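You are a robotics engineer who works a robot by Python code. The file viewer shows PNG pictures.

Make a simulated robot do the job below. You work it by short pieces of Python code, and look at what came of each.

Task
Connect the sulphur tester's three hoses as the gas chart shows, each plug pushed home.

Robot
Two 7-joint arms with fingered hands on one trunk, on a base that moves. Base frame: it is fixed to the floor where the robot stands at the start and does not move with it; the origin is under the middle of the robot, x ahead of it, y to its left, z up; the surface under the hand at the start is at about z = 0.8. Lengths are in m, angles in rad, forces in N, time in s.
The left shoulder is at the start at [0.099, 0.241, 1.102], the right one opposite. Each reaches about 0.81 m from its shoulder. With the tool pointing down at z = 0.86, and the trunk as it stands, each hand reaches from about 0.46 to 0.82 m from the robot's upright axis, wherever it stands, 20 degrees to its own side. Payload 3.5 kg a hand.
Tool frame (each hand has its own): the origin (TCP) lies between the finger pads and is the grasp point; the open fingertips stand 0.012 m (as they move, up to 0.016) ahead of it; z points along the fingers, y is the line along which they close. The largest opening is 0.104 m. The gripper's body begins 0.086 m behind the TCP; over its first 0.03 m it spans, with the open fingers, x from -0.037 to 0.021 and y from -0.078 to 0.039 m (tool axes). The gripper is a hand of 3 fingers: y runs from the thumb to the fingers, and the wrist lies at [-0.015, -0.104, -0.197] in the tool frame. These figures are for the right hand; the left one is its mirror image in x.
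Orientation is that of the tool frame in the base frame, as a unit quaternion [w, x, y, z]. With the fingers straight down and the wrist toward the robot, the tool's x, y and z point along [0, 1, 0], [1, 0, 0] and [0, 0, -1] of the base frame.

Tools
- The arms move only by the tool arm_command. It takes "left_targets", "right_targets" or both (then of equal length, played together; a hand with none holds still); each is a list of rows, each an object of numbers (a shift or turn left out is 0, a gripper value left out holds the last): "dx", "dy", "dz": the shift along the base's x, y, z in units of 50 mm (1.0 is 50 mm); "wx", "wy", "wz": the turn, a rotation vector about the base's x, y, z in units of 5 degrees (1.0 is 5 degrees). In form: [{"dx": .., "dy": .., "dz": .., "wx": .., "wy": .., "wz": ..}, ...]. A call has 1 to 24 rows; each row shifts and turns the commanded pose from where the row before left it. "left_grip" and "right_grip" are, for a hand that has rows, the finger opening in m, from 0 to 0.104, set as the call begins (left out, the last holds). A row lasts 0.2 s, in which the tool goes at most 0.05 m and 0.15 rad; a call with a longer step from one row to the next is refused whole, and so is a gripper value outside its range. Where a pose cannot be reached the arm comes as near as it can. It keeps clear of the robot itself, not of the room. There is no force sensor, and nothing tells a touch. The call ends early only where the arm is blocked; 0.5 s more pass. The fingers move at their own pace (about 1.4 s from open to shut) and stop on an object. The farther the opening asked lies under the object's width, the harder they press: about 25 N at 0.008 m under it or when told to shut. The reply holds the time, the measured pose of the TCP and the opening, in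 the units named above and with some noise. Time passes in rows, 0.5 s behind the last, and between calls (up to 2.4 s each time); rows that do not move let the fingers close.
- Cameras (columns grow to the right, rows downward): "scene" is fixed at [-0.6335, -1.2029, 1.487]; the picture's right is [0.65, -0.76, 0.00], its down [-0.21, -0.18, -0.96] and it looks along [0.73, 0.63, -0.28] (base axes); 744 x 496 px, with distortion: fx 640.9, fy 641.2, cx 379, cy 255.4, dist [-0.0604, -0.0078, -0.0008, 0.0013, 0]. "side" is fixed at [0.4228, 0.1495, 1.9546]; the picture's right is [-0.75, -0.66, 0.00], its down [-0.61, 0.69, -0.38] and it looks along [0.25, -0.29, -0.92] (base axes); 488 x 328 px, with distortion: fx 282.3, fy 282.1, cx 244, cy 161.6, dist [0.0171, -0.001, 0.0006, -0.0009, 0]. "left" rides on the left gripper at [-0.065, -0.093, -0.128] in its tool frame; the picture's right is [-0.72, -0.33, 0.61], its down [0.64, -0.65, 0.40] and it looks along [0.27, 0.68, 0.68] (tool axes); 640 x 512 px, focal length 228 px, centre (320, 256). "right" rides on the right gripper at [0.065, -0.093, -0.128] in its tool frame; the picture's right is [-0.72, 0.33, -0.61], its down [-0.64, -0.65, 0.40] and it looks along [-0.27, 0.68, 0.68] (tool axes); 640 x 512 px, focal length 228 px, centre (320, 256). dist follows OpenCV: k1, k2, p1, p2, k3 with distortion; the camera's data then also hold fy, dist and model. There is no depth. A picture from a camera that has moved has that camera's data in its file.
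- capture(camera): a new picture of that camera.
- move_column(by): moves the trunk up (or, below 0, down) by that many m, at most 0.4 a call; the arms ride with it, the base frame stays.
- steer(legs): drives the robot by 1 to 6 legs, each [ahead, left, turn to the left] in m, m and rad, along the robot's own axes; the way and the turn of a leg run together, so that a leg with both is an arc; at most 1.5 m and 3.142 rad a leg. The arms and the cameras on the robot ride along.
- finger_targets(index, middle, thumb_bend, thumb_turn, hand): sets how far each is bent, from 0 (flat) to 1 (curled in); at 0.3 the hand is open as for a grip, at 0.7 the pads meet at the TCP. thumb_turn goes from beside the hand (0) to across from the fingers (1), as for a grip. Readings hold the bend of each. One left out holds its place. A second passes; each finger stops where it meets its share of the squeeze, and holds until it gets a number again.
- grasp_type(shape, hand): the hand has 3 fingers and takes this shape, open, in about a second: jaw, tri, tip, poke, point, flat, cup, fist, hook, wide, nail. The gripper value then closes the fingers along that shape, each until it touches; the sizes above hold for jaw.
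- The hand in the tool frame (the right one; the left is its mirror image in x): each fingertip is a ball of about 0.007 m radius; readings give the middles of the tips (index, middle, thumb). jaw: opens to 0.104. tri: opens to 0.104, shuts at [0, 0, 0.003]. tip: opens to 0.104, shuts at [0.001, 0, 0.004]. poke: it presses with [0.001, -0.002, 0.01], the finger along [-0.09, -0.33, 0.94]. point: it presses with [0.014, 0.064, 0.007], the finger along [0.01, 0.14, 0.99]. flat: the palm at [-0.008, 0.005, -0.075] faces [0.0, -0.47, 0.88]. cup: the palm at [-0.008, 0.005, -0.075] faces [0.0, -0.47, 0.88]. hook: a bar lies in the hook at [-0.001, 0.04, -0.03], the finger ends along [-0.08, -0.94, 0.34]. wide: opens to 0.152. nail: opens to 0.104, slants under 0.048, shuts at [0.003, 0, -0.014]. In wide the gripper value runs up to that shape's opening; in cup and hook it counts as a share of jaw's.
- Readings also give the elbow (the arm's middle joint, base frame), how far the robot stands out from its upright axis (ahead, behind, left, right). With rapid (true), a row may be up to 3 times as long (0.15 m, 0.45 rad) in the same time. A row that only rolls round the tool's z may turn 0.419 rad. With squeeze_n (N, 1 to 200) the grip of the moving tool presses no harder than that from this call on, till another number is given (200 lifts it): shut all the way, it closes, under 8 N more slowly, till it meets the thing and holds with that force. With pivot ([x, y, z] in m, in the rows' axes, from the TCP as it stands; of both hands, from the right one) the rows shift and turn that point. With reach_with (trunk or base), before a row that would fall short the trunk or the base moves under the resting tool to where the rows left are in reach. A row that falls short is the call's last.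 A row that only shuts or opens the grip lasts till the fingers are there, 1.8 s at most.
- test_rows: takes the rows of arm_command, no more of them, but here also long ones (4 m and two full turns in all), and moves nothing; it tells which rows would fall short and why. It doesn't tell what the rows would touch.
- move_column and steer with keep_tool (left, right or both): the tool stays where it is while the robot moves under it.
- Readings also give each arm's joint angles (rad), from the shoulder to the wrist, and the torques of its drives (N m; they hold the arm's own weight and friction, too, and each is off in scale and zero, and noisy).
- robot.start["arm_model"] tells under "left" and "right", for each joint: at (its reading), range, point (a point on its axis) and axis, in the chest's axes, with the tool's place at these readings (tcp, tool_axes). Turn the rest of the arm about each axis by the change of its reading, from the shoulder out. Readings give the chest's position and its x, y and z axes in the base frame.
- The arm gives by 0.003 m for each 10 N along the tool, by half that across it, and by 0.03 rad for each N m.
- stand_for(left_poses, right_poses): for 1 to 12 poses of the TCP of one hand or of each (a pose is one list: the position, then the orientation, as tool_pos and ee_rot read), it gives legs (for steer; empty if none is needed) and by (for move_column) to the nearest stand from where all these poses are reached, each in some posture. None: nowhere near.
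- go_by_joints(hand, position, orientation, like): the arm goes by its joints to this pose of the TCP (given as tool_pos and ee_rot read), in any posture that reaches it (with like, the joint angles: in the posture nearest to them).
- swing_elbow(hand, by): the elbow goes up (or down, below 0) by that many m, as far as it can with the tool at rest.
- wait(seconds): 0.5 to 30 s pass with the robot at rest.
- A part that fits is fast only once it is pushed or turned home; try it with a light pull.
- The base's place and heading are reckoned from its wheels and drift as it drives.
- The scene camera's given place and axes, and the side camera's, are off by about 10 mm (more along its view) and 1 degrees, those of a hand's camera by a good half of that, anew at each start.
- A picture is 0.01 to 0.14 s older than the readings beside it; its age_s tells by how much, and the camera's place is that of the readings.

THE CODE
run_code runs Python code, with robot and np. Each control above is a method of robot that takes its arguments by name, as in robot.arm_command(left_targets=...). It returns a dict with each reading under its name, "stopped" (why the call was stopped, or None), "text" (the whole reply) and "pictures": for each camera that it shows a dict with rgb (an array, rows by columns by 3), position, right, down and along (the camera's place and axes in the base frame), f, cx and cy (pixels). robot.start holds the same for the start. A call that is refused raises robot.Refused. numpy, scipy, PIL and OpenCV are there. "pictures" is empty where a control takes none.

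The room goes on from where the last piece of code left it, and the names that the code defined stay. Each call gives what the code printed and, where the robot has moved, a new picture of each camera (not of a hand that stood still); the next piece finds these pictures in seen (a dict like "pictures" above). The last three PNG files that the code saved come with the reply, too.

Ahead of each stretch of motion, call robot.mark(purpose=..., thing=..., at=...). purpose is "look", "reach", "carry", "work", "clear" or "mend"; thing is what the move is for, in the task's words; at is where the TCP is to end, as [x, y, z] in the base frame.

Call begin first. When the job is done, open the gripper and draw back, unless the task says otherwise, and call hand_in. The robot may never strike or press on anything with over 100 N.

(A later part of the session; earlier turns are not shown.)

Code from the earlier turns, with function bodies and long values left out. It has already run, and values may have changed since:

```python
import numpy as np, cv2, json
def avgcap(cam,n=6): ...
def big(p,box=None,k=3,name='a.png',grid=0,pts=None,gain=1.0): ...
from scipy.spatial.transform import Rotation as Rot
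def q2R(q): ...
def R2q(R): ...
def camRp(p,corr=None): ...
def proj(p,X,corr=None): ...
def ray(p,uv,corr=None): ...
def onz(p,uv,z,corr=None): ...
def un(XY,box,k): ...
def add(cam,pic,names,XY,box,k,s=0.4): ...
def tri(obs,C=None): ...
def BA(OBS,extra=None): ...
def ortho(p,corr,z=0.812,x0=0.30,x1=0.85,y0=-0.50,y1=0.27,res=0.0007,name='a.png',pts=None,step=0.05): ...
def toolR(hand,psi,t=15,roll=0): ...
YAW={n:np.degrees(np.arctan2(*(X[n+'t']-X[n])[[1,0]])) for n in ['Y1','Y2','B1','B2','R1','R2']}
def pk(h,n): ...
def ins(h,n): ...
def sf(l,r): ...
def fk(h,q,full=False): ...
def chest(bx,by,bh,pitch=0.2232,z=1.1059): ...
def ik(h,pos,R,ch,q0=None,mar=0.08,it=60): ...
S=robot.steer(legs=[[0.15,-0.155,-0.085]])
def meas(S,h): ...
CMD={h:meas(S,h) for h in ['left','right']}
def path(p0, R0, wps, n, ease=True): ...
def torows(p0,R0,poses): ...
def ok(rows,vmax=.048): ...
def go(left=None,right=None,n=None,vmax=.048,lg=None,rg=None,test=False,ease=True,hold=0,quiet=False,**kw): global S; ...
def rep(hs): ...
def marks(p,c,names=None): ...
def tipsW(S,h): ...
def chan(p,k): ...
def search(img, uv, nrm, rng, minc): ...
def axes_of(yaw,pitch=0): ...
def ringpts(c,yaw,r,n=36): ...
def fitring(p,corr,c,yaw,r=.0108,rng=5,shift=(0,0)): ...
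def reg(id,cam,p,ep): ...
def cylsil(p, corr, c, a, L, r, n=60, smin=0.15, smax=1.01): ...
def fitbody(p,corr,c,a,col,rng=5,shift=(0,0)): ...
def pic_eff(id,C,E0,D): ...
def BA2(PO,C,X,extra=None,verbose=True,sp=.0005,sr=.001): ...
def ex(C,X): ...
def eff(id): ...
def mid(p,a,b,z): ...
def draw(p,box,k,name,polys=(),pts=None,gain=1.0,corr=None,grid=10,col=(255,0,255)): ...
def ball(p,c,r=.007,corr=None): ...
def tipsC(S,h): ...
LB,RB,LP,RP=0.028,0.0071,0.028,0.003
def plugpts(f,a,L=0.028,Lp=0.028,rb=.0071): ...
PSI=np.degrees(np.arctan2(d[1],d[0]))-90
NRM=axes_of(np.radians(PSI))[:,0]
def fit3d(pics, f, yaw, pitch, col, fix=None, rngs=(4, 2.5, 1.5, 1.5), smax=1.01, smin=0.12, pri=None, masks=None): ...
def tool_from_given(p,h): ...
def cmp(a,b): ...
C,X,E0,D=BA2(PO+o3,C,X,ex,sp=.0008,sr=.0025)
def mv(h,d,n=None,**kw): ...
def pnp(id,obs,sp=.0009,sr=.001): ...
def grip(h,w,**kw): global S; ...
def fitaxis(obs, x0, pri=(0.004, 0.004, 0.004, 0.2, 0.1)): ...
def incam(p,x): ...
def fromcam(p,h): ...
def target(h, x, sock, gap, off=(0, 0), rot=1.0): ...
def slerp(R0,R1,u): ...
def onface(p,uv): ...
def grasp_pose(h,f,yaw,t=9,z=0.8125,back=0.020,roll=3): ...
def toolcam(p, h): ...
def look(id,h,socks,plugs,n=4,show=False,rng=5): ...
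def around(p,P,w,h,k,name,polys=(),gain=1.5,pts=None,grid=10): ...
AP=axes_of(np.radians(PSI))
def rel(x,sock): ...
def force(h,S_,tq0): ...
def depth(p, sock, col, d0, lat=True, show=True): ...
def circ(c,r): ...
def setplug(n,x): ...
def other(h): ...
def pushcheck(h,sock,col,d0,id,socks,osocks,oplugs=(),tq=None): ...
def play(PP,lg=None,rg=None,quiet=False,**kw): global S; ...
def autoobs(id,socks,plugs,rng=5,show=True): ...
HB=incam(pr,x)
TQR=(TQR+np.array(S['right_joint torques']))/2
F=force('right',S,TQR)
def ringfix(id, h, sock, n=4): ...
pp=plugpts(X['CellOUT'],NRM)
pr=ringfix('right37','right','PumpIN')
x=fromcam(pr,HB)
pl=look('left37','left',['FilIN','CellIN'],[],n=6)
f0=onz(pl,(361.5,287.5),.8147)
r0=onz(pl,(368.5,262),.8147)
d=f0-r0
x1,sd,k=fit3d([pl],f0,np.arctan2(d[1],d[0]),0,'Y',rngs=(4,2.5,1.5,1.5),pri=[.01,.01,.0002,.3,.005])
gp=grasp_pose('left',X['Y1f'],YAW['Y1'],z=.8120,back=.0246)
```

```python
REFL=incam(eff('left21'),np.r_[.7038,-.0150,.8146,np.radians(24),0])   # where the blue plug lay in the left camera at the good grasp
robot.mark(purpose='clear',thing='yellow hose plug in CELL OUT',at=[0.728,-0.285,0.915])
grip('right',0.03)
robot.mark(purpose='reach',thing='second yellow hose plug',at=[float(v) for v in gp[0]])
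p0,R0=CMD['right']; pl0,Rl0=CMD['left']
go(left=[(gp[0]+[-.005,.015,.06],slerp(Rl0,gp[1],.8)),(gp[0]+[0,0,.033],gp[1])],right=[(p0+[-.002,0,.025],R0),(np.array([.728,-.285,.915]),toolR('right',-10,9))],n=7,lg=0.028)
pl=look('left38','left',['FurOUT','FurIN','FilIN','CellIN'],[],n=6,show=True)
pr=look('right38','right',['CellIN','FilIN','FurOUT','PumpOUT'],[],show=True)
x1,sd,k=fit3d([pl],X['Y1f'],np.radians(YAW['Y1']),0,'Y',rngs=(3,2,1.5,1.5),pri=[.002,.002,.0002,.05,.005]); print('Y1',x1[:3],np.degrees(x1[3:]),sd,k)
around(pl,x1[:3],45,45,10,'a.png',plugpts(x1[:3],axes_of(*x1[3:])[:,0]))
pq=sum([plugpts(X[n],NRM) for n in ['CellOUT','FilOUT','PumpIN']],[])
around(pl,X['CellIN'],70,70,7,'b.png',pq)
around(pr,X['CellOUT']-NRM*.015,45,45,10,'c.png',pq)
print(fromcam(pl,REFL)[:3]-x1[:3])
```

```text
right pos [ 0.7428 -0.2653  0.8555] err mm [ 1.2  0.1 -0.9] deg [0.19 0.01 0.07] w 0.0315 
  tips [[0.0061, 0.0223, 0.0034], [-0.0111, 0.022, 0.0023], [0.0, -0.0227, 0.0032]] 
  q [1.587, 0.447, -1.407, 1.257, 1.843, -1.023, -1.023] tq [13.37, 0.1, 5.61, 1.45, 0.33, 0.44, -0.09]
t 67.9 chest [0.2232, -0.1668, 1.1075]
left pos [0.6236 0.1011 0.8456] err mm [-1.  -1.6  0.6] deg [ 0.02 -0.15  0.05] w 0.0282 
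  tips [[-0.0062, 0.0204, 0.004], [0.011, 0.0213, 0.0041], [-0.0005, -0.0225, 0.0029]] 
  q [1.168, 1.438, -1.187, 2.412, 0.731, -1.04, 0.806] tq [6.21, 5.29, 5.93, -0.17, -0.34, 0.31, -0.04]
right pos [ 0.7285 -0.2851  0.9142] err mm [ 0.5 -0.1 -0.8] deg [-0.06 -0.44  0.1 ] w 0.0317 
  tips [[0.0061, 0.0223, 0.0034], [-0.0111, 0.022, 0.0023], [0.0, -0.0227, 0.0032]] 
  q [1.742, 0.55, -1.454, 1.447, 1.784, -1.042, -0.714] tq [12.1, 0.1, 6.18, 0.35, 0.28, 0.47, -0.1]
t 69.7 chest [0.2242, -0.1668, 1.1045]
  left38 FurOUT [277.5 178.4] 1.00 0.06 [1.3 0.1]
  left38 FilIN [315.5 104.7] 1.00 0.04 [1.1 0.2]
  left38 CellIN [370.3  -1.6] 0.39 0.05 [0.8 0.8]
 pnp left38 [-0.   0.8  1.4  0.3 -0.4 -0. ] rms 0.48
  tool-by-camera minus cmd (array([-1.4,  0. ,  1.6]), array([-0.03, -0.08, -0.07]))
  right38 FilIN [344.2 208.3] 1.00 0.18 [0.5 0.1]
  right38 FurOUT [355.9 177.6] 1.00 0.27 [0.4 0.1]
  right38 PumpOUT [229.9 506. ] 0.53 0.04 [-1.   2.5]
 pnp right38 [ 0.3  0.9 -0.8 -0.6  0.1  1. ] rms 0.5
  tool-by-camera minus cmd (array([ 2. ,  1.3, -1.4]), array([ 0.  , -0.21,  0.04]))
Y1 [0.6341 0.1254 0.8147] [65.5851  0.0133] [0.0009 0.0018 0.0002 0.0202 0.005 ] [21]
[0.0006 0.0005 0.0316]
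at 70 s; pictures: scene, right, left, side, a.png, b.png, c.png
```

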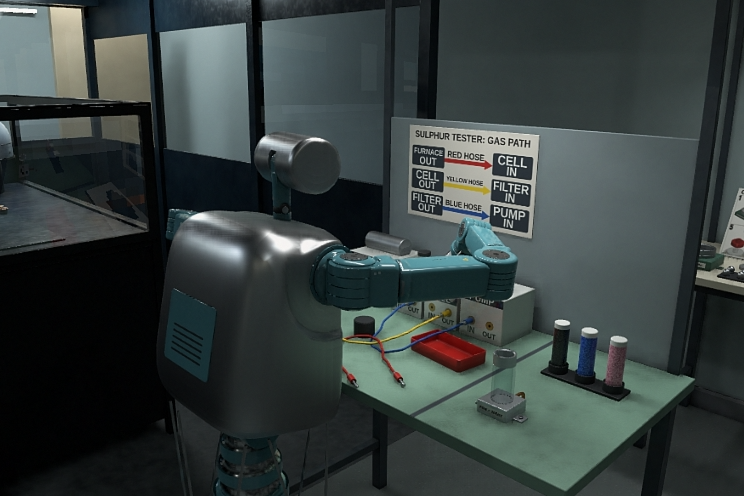

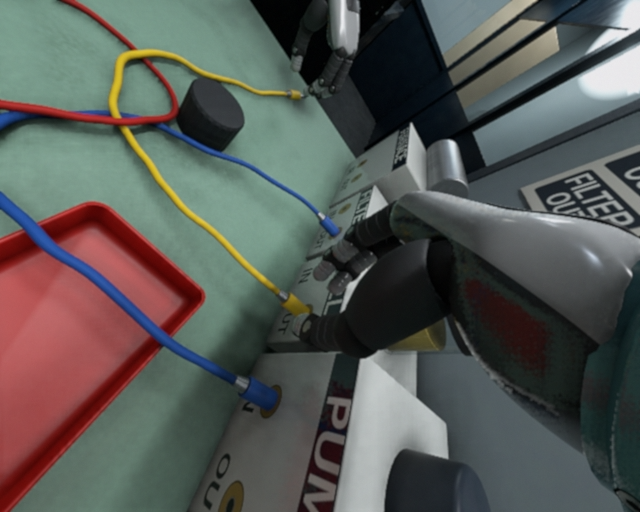

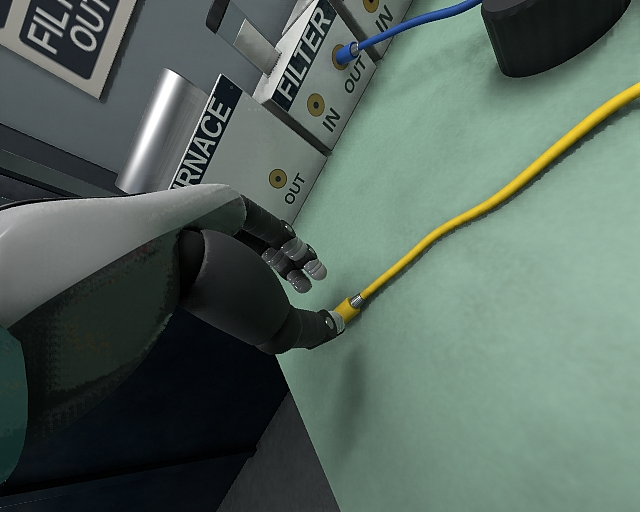

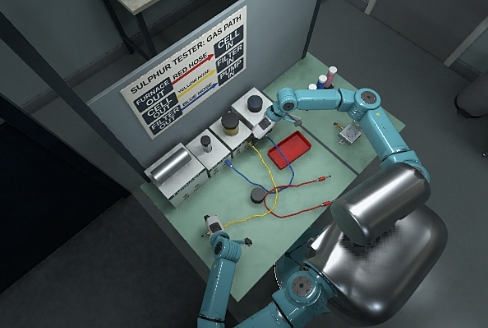

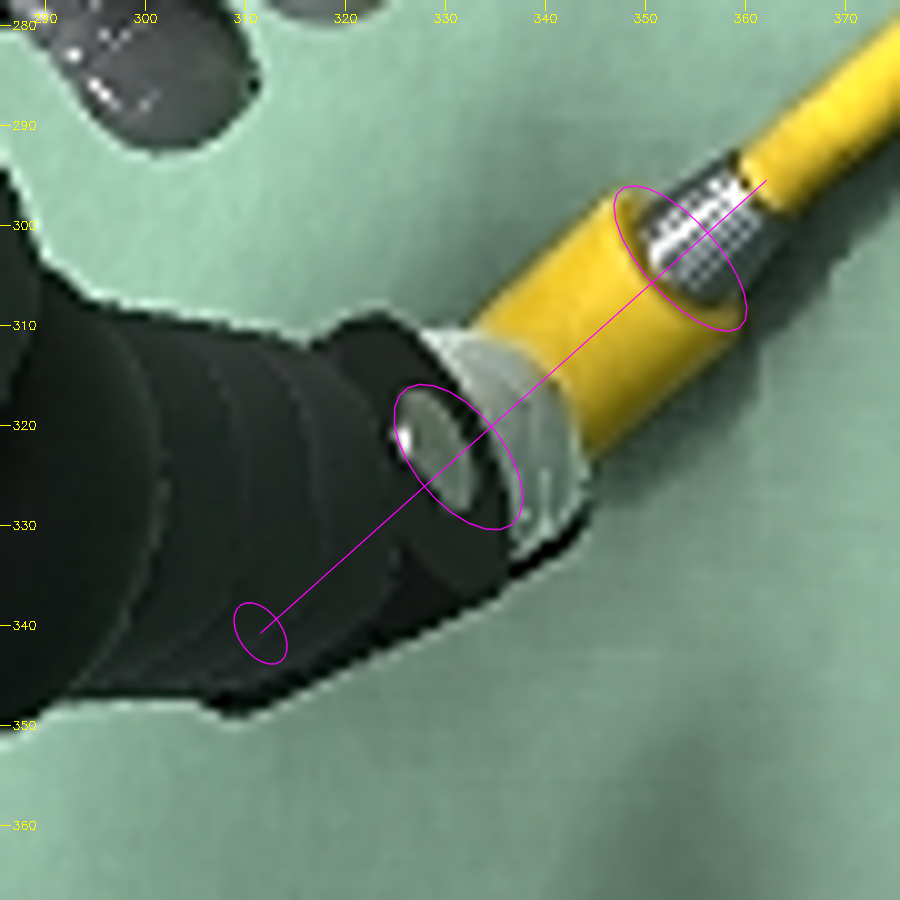

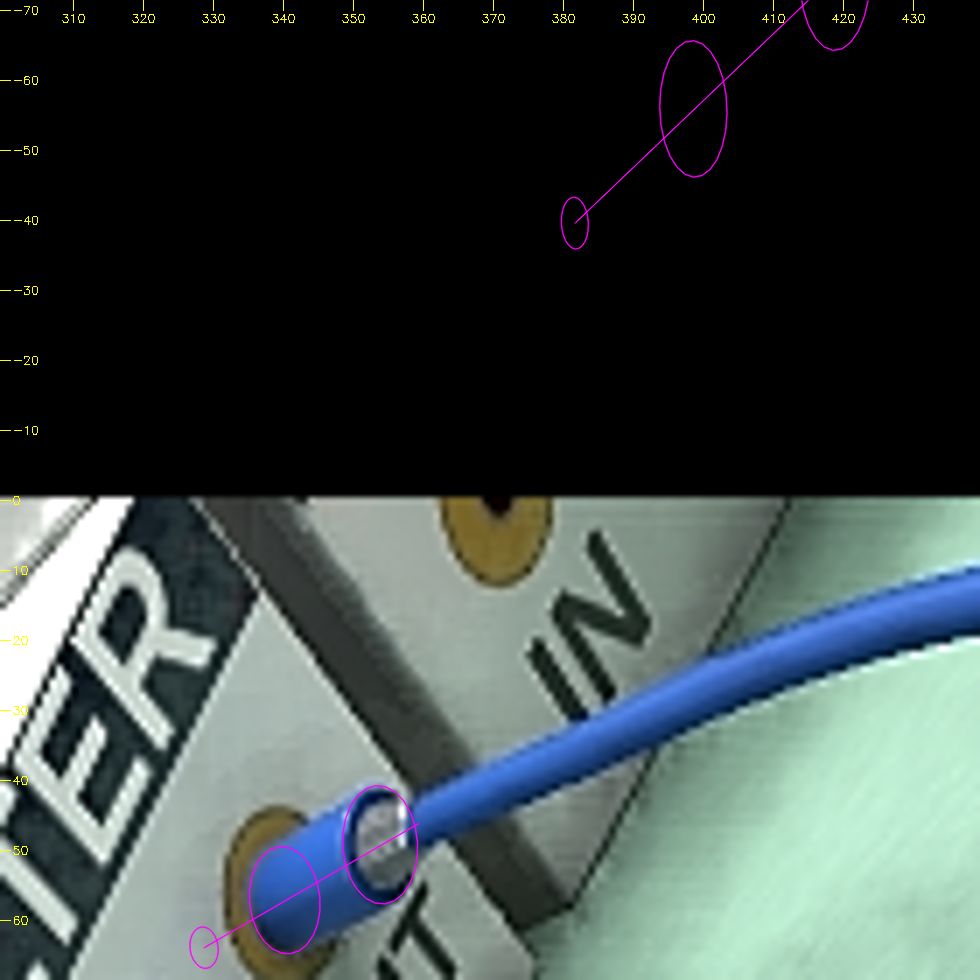

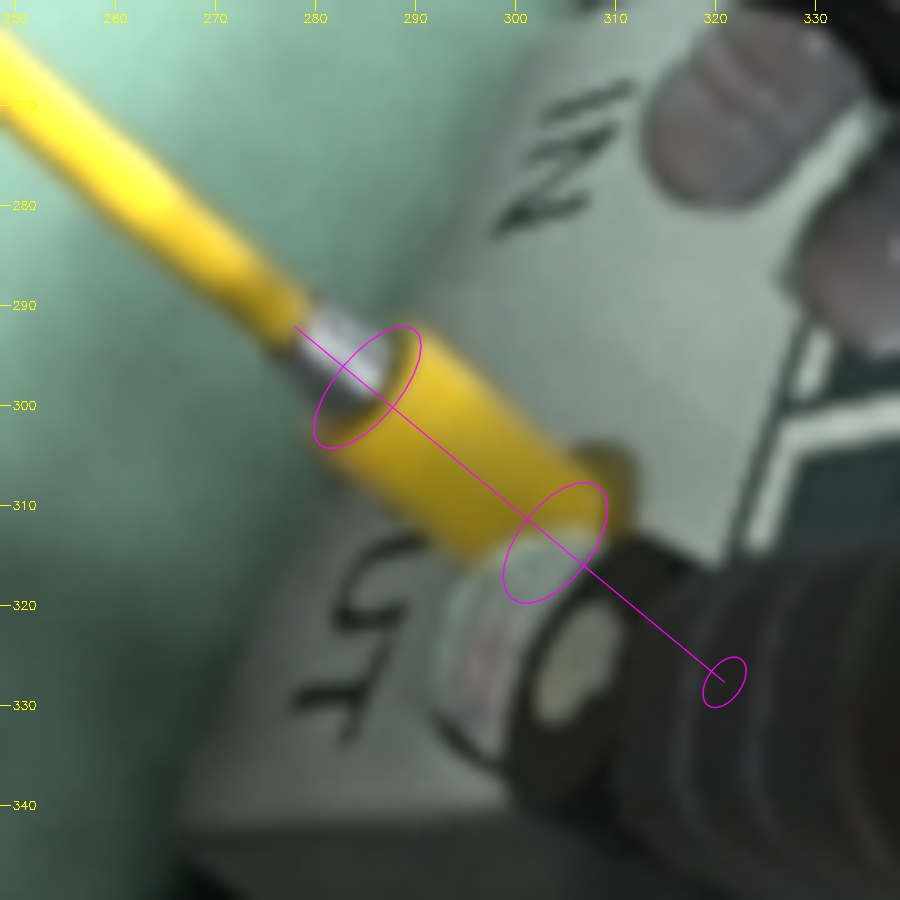

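```python
TQL=np.array(S['left_joint torques'])
gp=(gp[0]+[-.0005,-.0003,0],gp[1])
go(left=[gp],n=3,quiet=True); force('left',S,TQL)
grip('left',0.0,squeeze_n=9)
t=np.array(S['left_fingertips']); print('c2c',t[:2,1]-t[2,1])
robot.mark(purpose='carry',thing='yellow hose plug to FILTER IN',at=[0.722,-0.076,0.857])
mv('left',[-.001,-.004,.036],4)
pl=look('left39','left',['FurOUT','FilIN'],[],n=6)
pr=look('right39','right',['FilIN','FurOUT','PumpOUT'],[],n=8)
draw(pl,(265,265,355,360),10,'a.png',[],gain=1.8,grid=5)
around(pr,X['Y1f']+[0,-.003,.034],22,22,20,'b.png',[],grid=5)
```

```text
force on world (in,left,up) N [-2.  -0.  -0.2]
left pos [0.6241 0.1021 0.8134] err mm [ 0.  -0.3  1.4] deg [-0.13 -0.1  -0.11] w 0.0062 
  tips [[-0.0061, 0.0066, 0.0031], [0.0115, 0.009, 0.0039], [0.0011, -0.0162, 0.0028]] 
  q [1.093, 1.412, -1.229, 2.372, 0.613, -0.984, 0.852] tq [5.11, 5.72, 5.17, 0.49, -0.32, 0.25, 0.02]
t 72.2 chest [0.2237, -0.1669, 1.1045]
c2c [0.0228 0.0252]
left pos [0.622  0.0998 0.847 ] err mm [-1.1  1.4 -1. ] deg [-0.13 -0.1  -0.11] w 0.0055 
  tips [[-0.0062, 0.006, 0.0051], [0.0115, 0.009, 0.0039], [0.0003, -0.0151, 0.0035]] 
  q [1.227, 1.433, -1.251, 2.416, 0.728, -1.044, 0.82] tq [6.2, 4.93, 6.57, 0.35, -0.35, 0.29, -0.08]
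t 73.5 chest [0.2232, -0.1652, 1.1089]
 pnp left39 [-0.9  1.5  0.5  0.1 -0.1  0.2] rms 0.56
  tool-by-camera minus cmd (array([-1.1,  1.1,  0.3]), array([-0.11, -0.06, -0.05]))
 pnp right39 [ 0.2  0.8 -0.6 -0.6  0.1  1. ] rms 0.52
  tool-by-camera minus cmd (array([ 1.7,  1.5, -1.5]), array([ 0.01, -0.17,  0.1 ]))
at 74 s; pictures: scene, left, side, a.png, b.png
```

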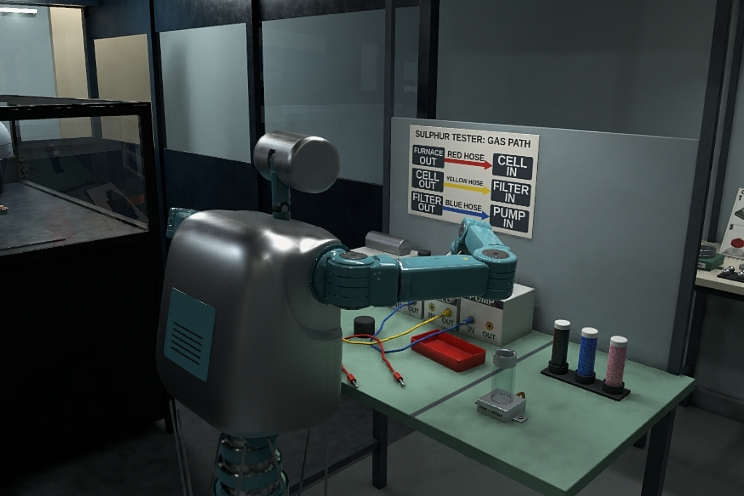

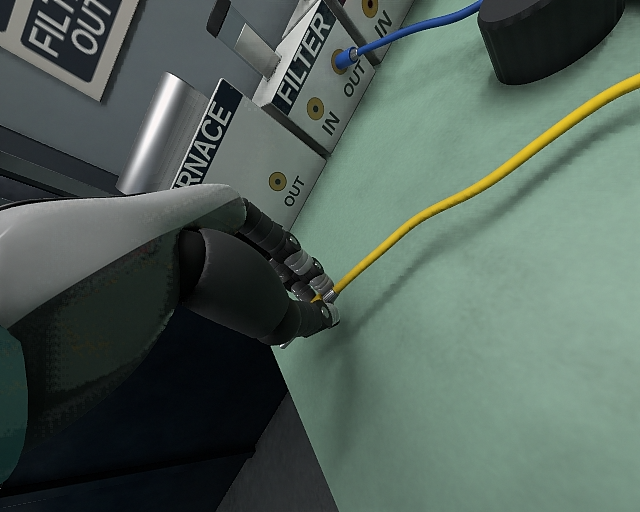

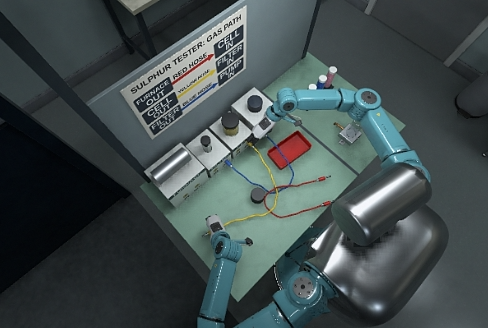

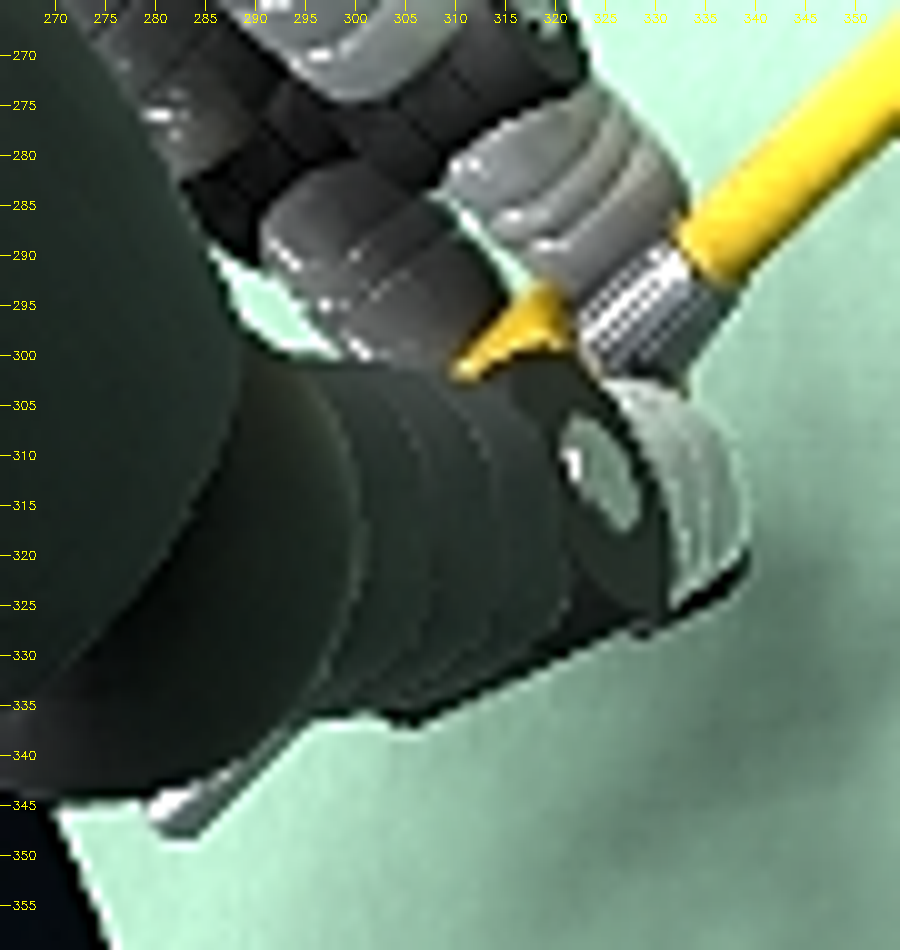

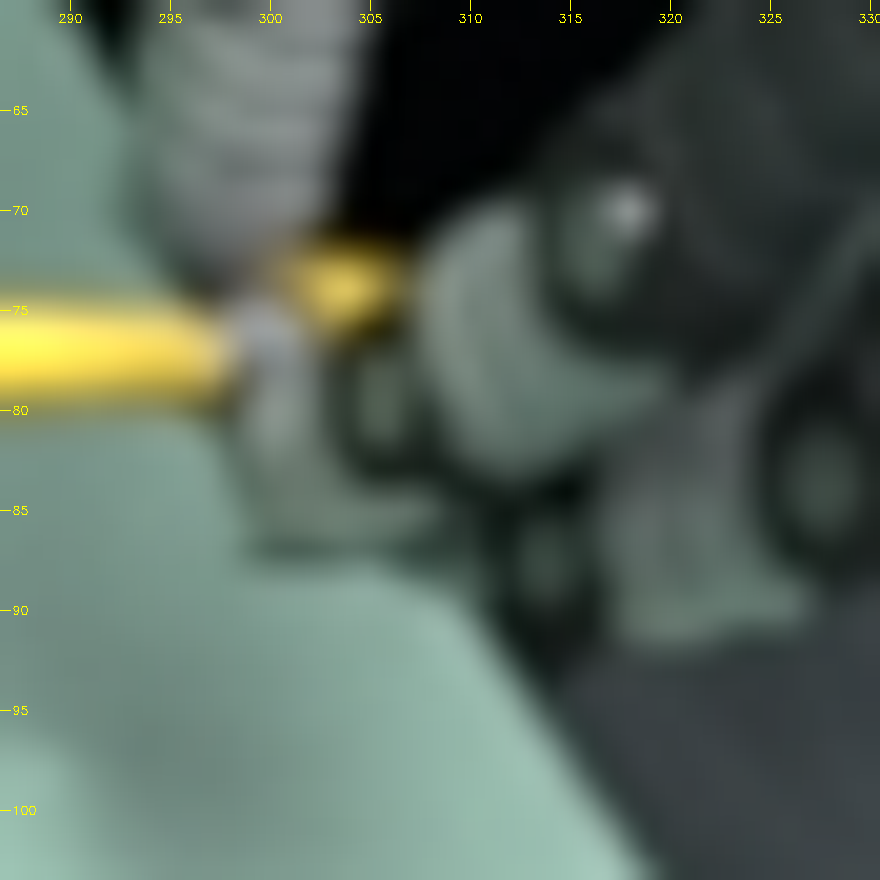

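```python
x0=np.r_[X['Y1f']+[-.001,-.004,.034],np.radians([YAW['Y1']+3,1.5])]
x=fitaxis([(pl,LP,(282.2,345.2),.4,.8),(pl,-.038,(335,290),.4,1),(pr,-.038,(297.8,77.2),.4,.8)],x0,pri=(.002,.002,.0012,.1,.03))
HB=incam(pl,x)
tg=target('left',x,'FilIN',.011); print(tg[0])
p0,R0=CMD['left']
wps=[(np.array([.622,.06,.925]),slerp(R0,tg[1],.25)),(np.array([.655,-.02,.945]),slerp(R0,tg[1],.65)),(tg[0]+[-.018,.008,.028],slerp(R0,tg[1],.97)),tg]
go(left=wps,n=13)
pl=look('left40','left',['FilIN','FurOUT'],[],show=True)
pr=look('right40','right',['FilIN','FurOUT','PumpOUT'],[],n=8,show=True)
x=fromcam(pl,HB); rel(x,'FilIN'); pp=plugpts(x[:3],axes_of(*x[3:])[:,0])
draw(pl,(255,275,350,370),10,'a.png',pp+[ringpts(X['FilIN'],np.radians(PSI),.011)],gain=1.5,grid=5,pts=[X['FilIN']])
around(pr,x[:3]+NRM*.01,25,25,18,'b.png',pp,grid=5,pts=[X['FilIN']])
```

```text
front [0.6283 0.1255 0.8482] tip [0.6385 0.1516 0.8486] yaw,pitch [68.7  0.7] sd [0.6 0.5 0.5 0.7 0.7] res [ 0.3 -0.2  0.4  0.3  0.4 -1.7]
[ 0.719  -0.0781  0.8563]
left pos [ 0.7189 -0.0778  0.8544] err mm [-0.1  0.3 -1.9] deg [ 0.06 -0.12 -0.03] w 0.0054 
  tips [[-0.006, 0.0053, 0.0041], [0.0115, 0.009, 0.0039], [0.0003, -0.0151, 0.0035]] 
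  q [1.412, 0.709, -1.162, 1.538, 1.73, -1.154, -0.963] tq [13.54, 1.57, 7.16, 0.76, 0.44, 0.46, 0.0]
t 76.7 chest [0.2248, -0.1658, 1.1046]
  left40 FilIN [273.7 355.2] 0.94 0.45 [-0.8  1.6]
 pnp left40 [-0.8 -0.7 -0.3 -0.   0.2 -0.2] rms 0.33
  tool-by-camera minus cmd (array([ 0.1, -0.3, -0.8]), array([ 0.23, -0.14,  0.04]))
  right40 FilIN [344.3 208.7] 1.00 0.18 [0.4 0.1]
  right40 FurOUT [356.1 177.9] 1.00 0.31 [0.5 0.1]
  right40 PumpOUT [230.  506.4] 0.50 0.03 [-1.   2.3]
 pnp right40 [ 0.3  0.8 -0.7 -0.6  0.1  0.9] rms 0.48
  tool-by-camera minus cmd (array([ 1.7,  1.5, -1.3]), array([ 0.01, -0.19,  0.09]))
tip rel socket (in,left,up) mm [-11.4  -1.6  -0.9] yaw,pitch err [0.1 0.2]
at 79 s; pictures: scene, left, side, a.png, b.png
```

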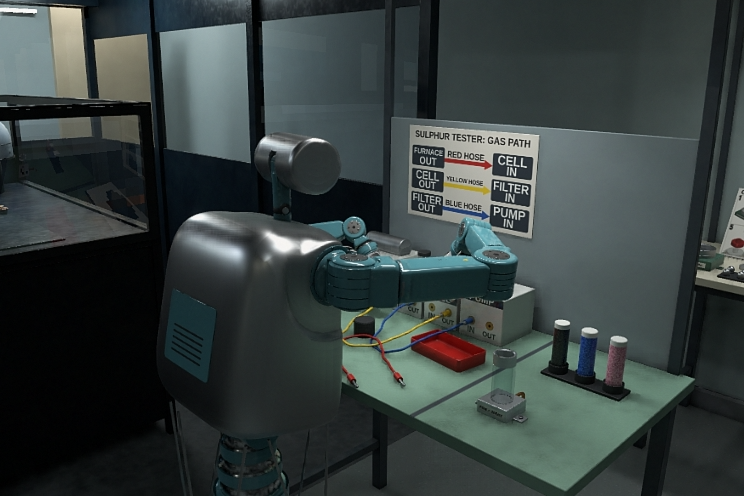

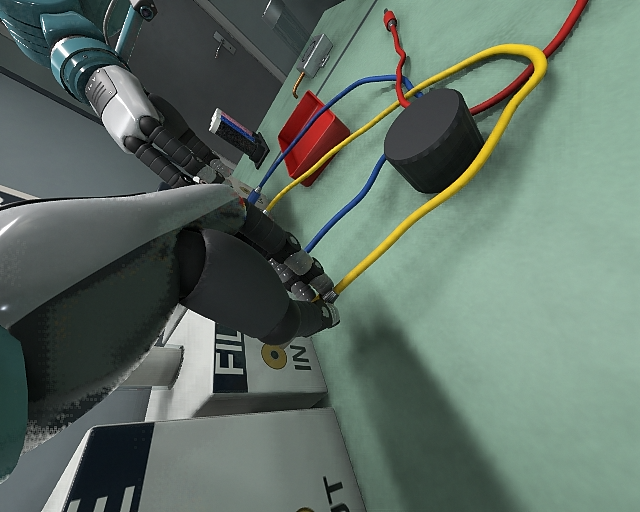

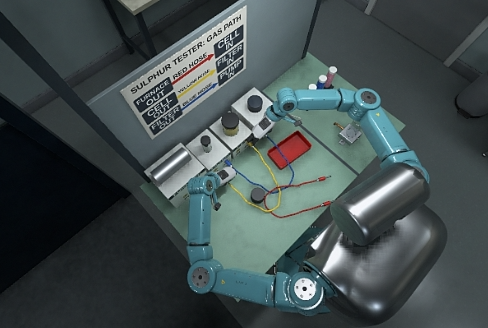

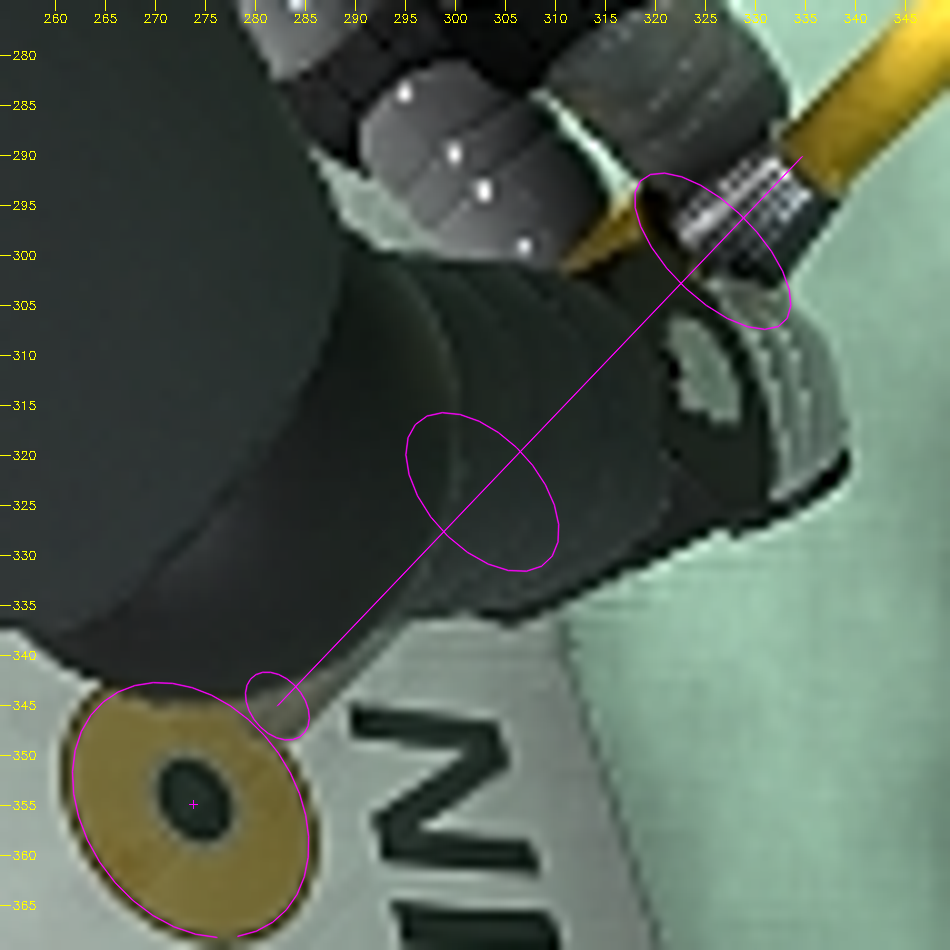

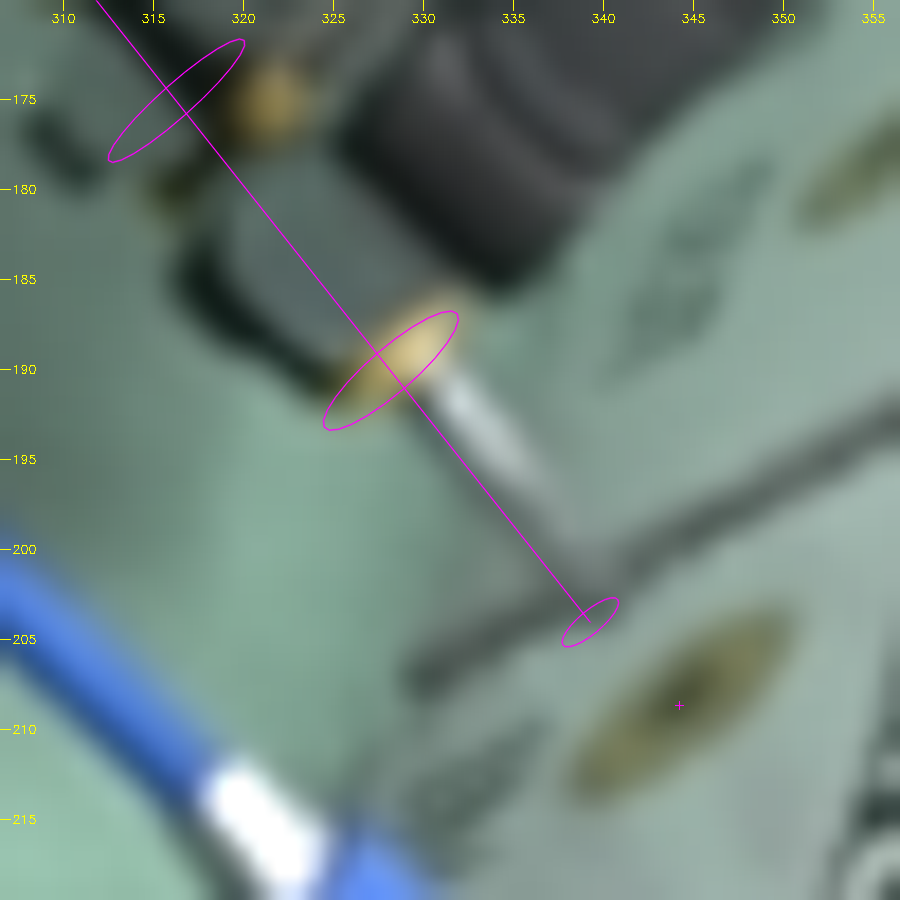

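```python
pl=pnp('left40',[('left40','FilIN',np.array([273.9,354.5]),.15)])
x=fitaxis([(pl,LP,(282.0,345.4),.3,.6),(pl,-.038,(335.3,290.4),.4,1),(pr,LP,(339.9,203.4),.35,.8),(pr,0,(328.6,189.3),.3,.6)],fromcam(pl,HB),pri=(.0015,.002,.002,.06,.05)); rel(x,'FilIN'); HB=incam(pl,x)
tg=target('left',x,'FilIN',.003,rot=.8)
robot.mark(purpose='work',thing='yellow hose plug into FILTER IN',at=[float(v) for v in tg[0]+NRM*.031])
TQL=np.array(S['left_joint torques'])
go(left=[tg],n=2); TQL=(TQL+np.array(S['left_joint torques']))/2
pl=look('left41','left',['FilIN'],[],show=True)
pr=look('right41','right',['FurOUT','PumpOUT','FilIN'],[],n=8)
x=fromcam(pl,HB); rel(x,'FilIN'); pp=plugpts(x[:3],axes_of(*x[3:])[:,0])
draw(pl,(255,322,310,372),16,'a.png',pp[2:3]+[ringpts(X['FilIN'],np.radians(PSI),.011)],gain=1.5,grid=5,pts=[X['FilIN']])
around(pr,x[:3]+NRM*.02,18,18,24,'b.png',pp,grid=5,pts=[X['FilIN']])
```

```text
pnp left40 [-0.6 -0.4 -0.3 -0.   0.1 -0.1] rms 0.07
front [ 0.7457 -0.076   0.8559] tip [ 0.7736 -0.0785  0.8562] yaw,pitch [-5.1  0.6] sd [0.4 0.3 0.3 0.7 0.8] res [ 0.   0.2  0.   0.1  0.2 -0.3  0.1 -0. ]
tip rel socket (in,left,up) mm [-11.8  -0.5  -0.1] yaw,pitch err [-0.   0.6]
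left pos [ 0.7284 -0.0775  0.8557] err mm [ 0.6  0.9 -1.1] deg [0.05 0.11 0.07] w 0.0054 
  tips [[-0.006, 0.0053, 0.0041], [0.0115, 0.009, 0.0039], [0.0003, -0.0151, 0.0035]] 
  q [1.422, 0.681, -1.157, 1.478, 1.745, -1.178, -0.988] tq [14.1, 1.48, 7.08, 0.35, 0.5, 0.25, 0.01]
t 79.7 chest [0.2251, -0.1661, 1.1045]
  left41 FilIN [279.8 348.2] 0.64 0.07 [-0.7  1.5]
 pnp left41 [-0.8 -0.6 -0.2 -0.   0.1 -0.2] rms 0.31
  tool-by-camera minus cmd (array([-0.6,  0.3,  0.3]), array([0.13, 0.15, 0.15]))
 pnp right41 [ 0.2  0.9 -0.6 -0.6  0.1  1. ] rms 0.6
  tool-by-camera minus cmd (array([ 1.6,  1.4, -1.2]), array([ 0.01, -0.19,  0.1 ]))
tip rel socket (in,left,up) mm [-3.9  0.3  0.8] yaw,pitch err [ 0.1 -0.2]
at 80 s; pictures: scene, left, side, a.png, b.png
```

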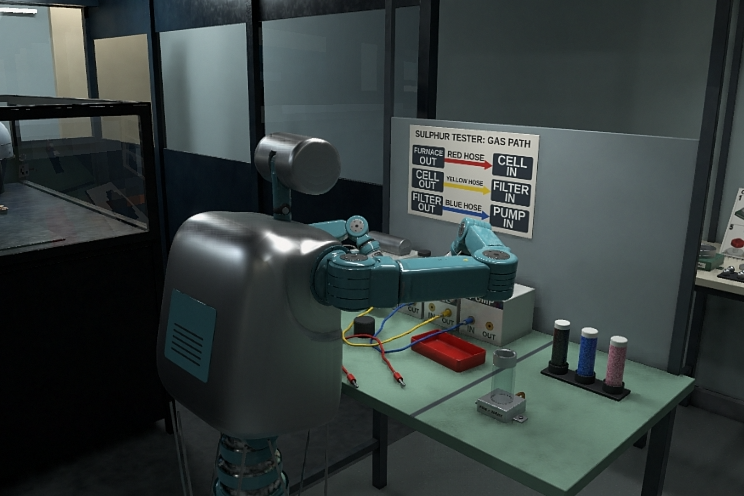

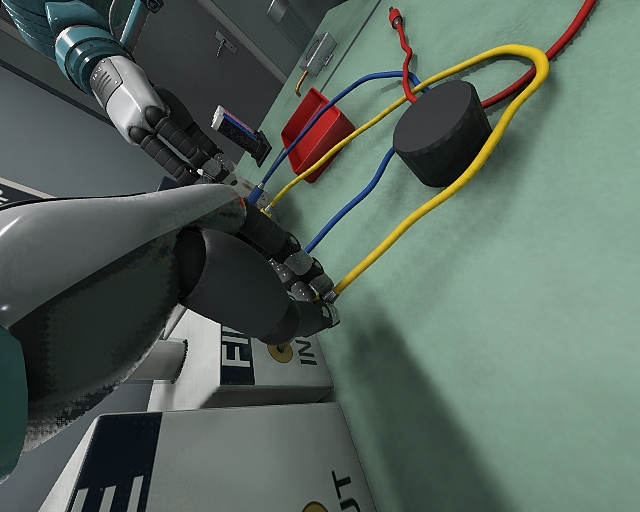

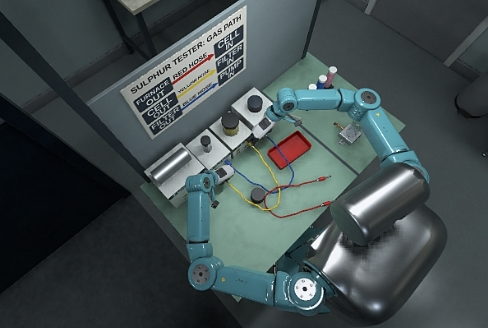

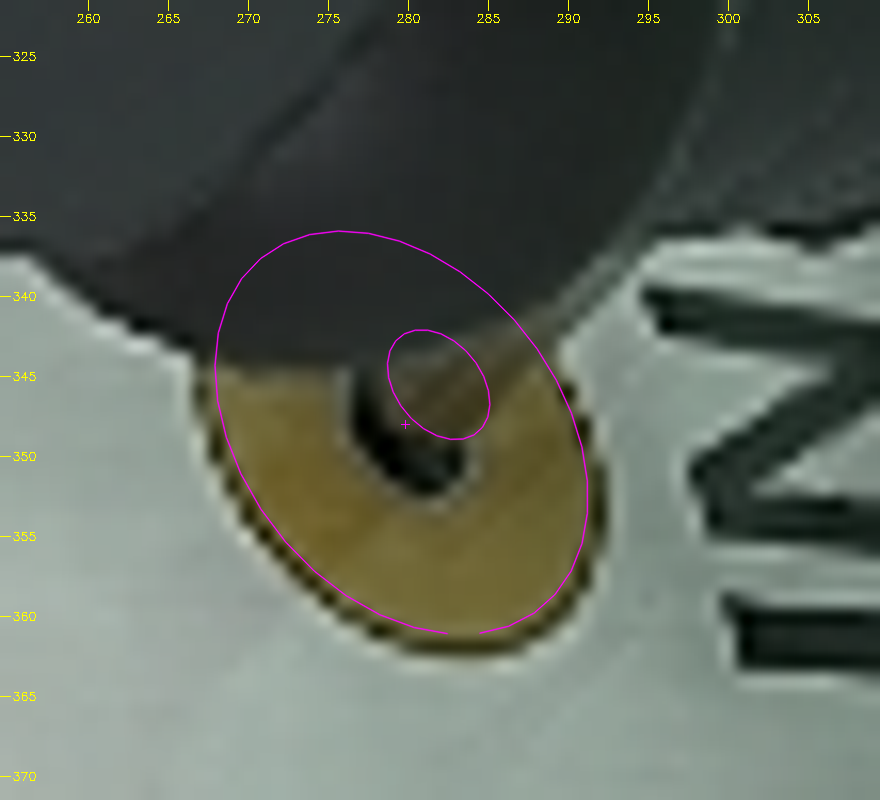

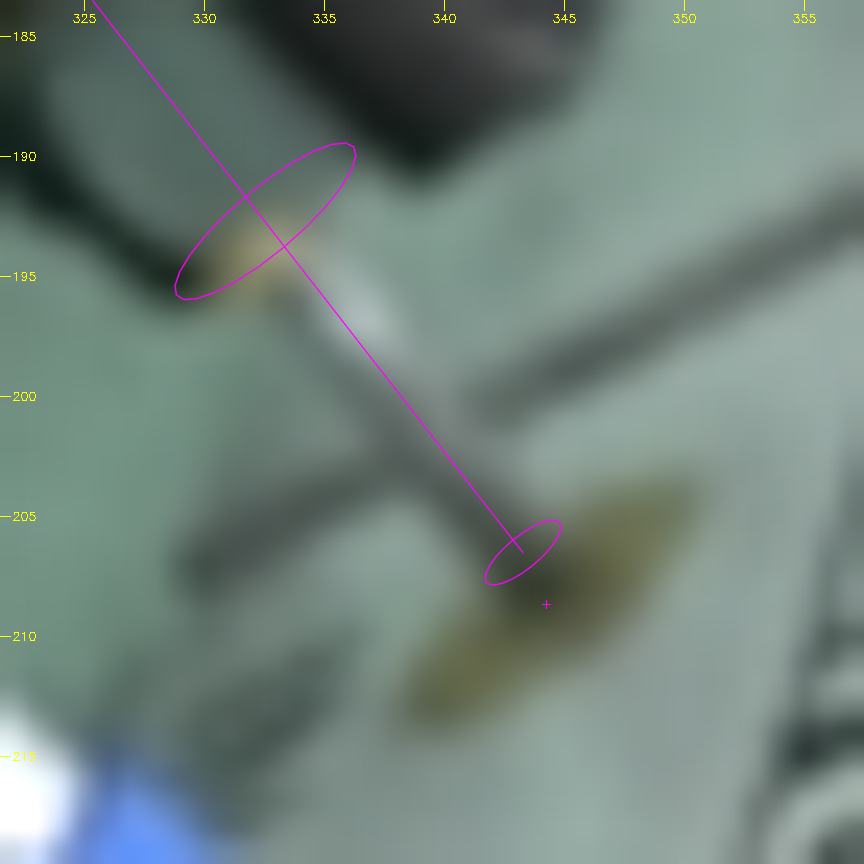

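```python
mv('left',NRM*.0175+[0,0,-.0004],3,quiet=True); F=force('left',S,TQL)
if F@NRM<9:
    p0,R0=CMD['left']
    go(left=[(p0+NRM*.019+AP[:,1]*.0007+[0,0,-.0004],Rot.from_rotvec(np.radians([0,-.3,.6])).as_matrix()@R0)],n=4,squeeze_n=13)
pl,pr=pushcheck('left','FilIN','Y',.022,'42',['FurOUT'],['FurOUT','PumpOUT'],[],TQL)
```

```text
force on world (in,left,up) N [3.7 0.2 0.1]
left pos [ 0.7592 -0.0801  0.8576] err mm [-5.1  0.8  1.6] deg [ 0.16  0.29 -0.52] w 0.0038 
  tips [[-0.0067, 0.0067, 0.0047], [0.0112, 0.0076, 0.0046], [-0.0016, -0.0144, 0.0038]] 
  q [1.457, 0.588, -1.162, 1.278, 1.772, -1.213, -1.094] tq [16.71, 1.95, 8.28, -1.84, -1.41, 3.2, -0.54]
t 81.8 chest [0.2227, -0.1662, 1.1059]
 force on world (in,left,up) N [15.3 -2.  -2.9]
 pnp left42 [ 0.1 -0.1  0.1 -0.  -0.  -0. ] rms 0.03
  tool-by-camera minus cmd (array([-6.2,  0.4,  1.1]), array([ 0.09,  0.53, -0.48]))
 pnp right42 [-0.6  1.1 -0.7  0.3  0.2  0.1] rms 0.3
  tool-by-camera minus cmd (array([ 0.3,  1.8, -0. ]), array([ 0.03, -0.4 ,  0.2 ]))
tip rel socket (in,left,up) mm [27.   0.6  0.7] yaw,pitch err [ 0.1 -0.2]
 depth mm 23.8 lat 0.0 score 64.4
at 82 s; pictures: scene, left, side, a.png, b.png
```

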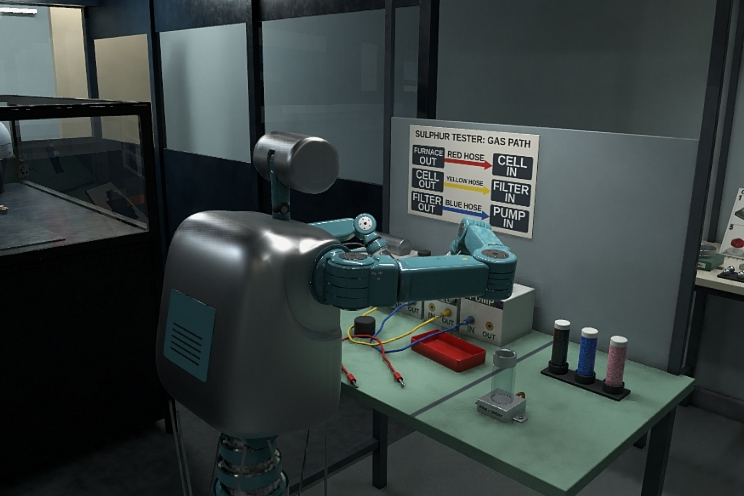

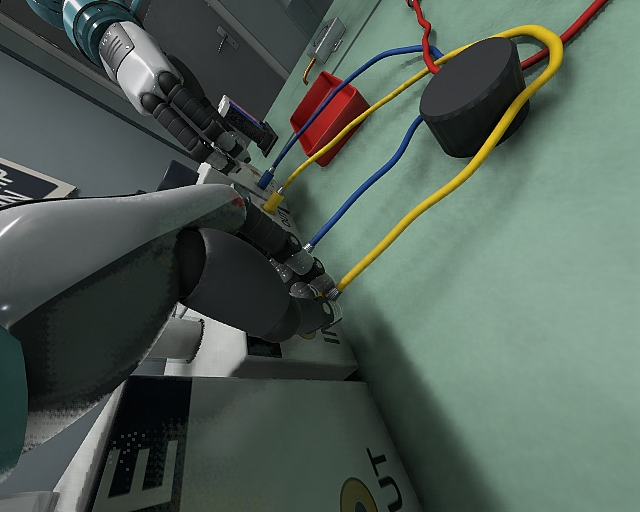

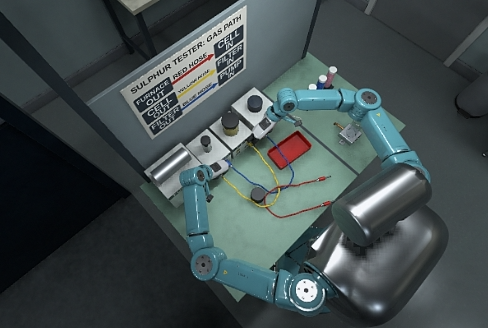

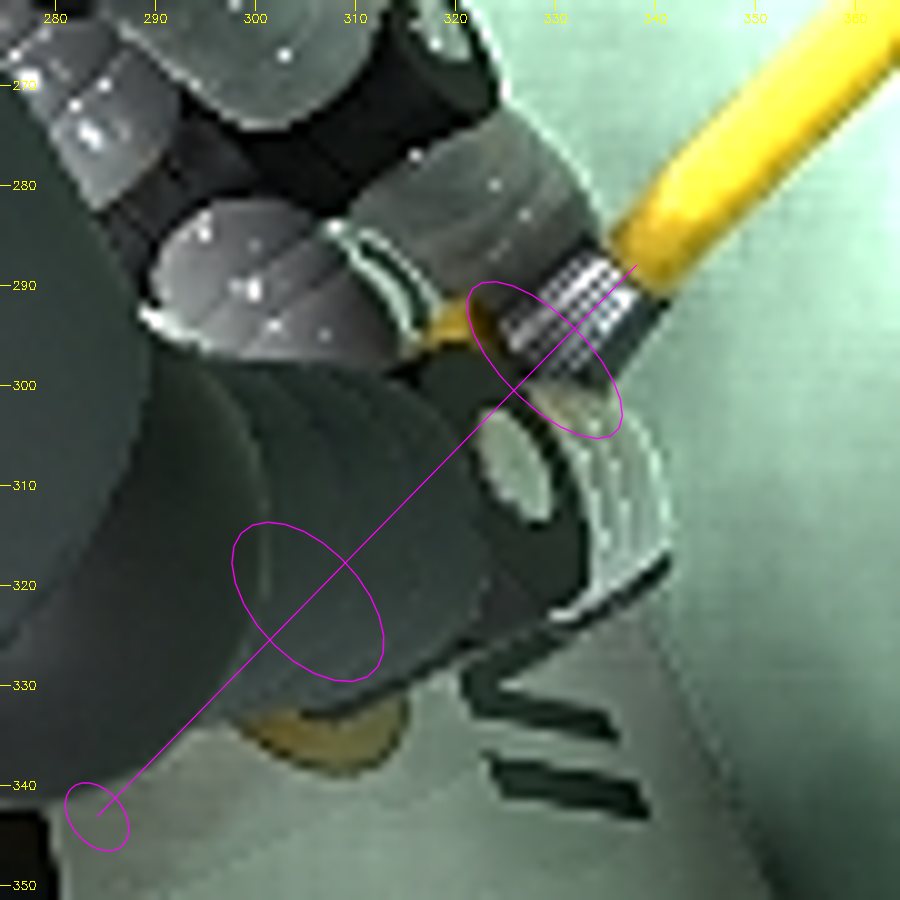

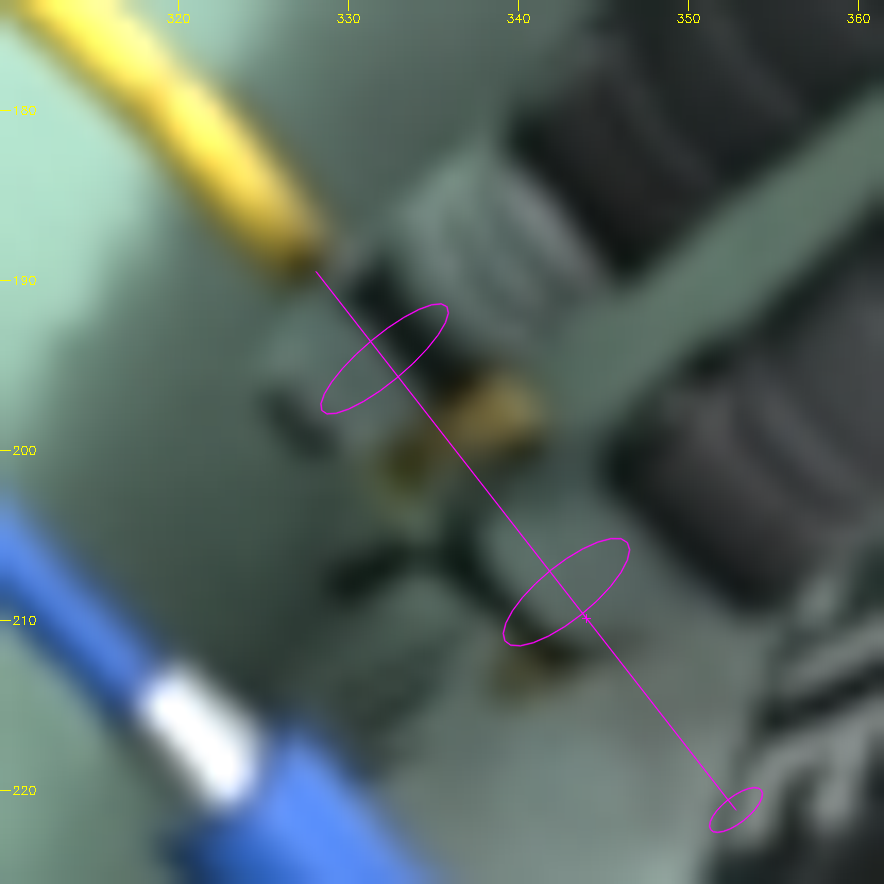

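```python
mv('left',NRM*.0085+AP[:,1]*.0006+[0,0,.0003],3); F=force('left',S,TQL)
pl=look('left43','left',['FurOUT'],[]); rel(fromcam(pl,HB),'FilIN'); d=depth(pl,'FilIN','Y',.026)
if d>.0268 and F@NRM>19:
    robot.mark(purpose='work',thing='light pull on the yellow plug in FILTER IN',at=[float(v) for v in CMD['left'][0]-NRM*.0155])
    mv('left',-NRM*.0155-AP[:,1]*.001,3)
pl,pr=pushcheck('left','FilIN','Y',.026,'44',['FurOUT'],['FurOUT','PumpOUT'],[],TQL)
reg('side44','side',avgcap('side',8)[0],1)
ortho(eff('side44'),None,name='c.png',res=.0007,pts=[X['puck']])
```

```text
left pos [ 0.7629 -0.0811  0.8574] err mm [-9.9 -0.   1.1] deg [ 0.19  0.74 -0.65] w 0.0038 
  tips [[-0.0067, 0.0067, 0.0047], [0.0112, 0.0076, 0.0046], [-0.0016, -0.0144, 0.0038]] 
  q [1.464, 0.562, -1.159, 1.223, 1.778, -1.232, -1.121] tq [19.2, 2.76, 9.9, -3.43, -2.61, 5.09, -1.04]
t 82.7 chest [0.2202, -0.1649, 1.1071]
 force on world (in,left,up) N [25.5 -1.8 -3. ]
 pnp left43 [-0.4 -0.4 -0.3 -0.1  0.1 -0.1] rms 0.1
  tool-by-camera minus cmd (array([-11. ,   0.2,   1.6]), array([ 0.28,  0.83, -0.73]))
tip rel socket (in,left,up) mm [30.7  0.4  1.2] yaw,pitch err [-0.2 -0.6]
 depth mm 27.4 lat -1.0 score 75.5
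left pos [ 0.7602 -0.0792  0.8577] err mm [2.9 1.5 1.4] deg [ 0.08 -0.5  -0.05] w 0.0026 
  tips [[-0.006, 0.0059, 0.0053], [0.0112, 0.0076, 0.0046], [0.0001, -0.0148, 0.0042]] 
  q [1.45, 0.6, -1.154, 1.304, 1.756, -1.199, -1.08] tq [12.02, 1.1, 5.98, 1.64, 0.93, -0.5, 0.22]
t 83.7 chest [0.2243, -0.1658, 1.1069]
 force on world (in,left,up) N [-4.5 -0.4 -1.2]
 pnp left44 [ 0.2  0.9  0.2  0.1 -0.1  0.1] rms 0.11
  tool-by-camera minus cmd (array([1.3, 0.2, 2.2]), array([ 0.1 , -0.26, -0.07]))
 pnp right44 [-0.1  1.1 -0.4  0.2  0.1  0.1] rms 0.2
  tool-by-camera minus cmd (array([ 2.2,  1.3, -0.8]), array([ 0.05, -0.29,  0.05]))
tip rel socket (in,left,up) mm [27.4  1.   2.9] yaw,pitch err [0.5 0.5]
 depth mm 26.8 lat 0.0 score 46.3
at 84 s; pictures: scene, side, a.png, b.png, c.png
```

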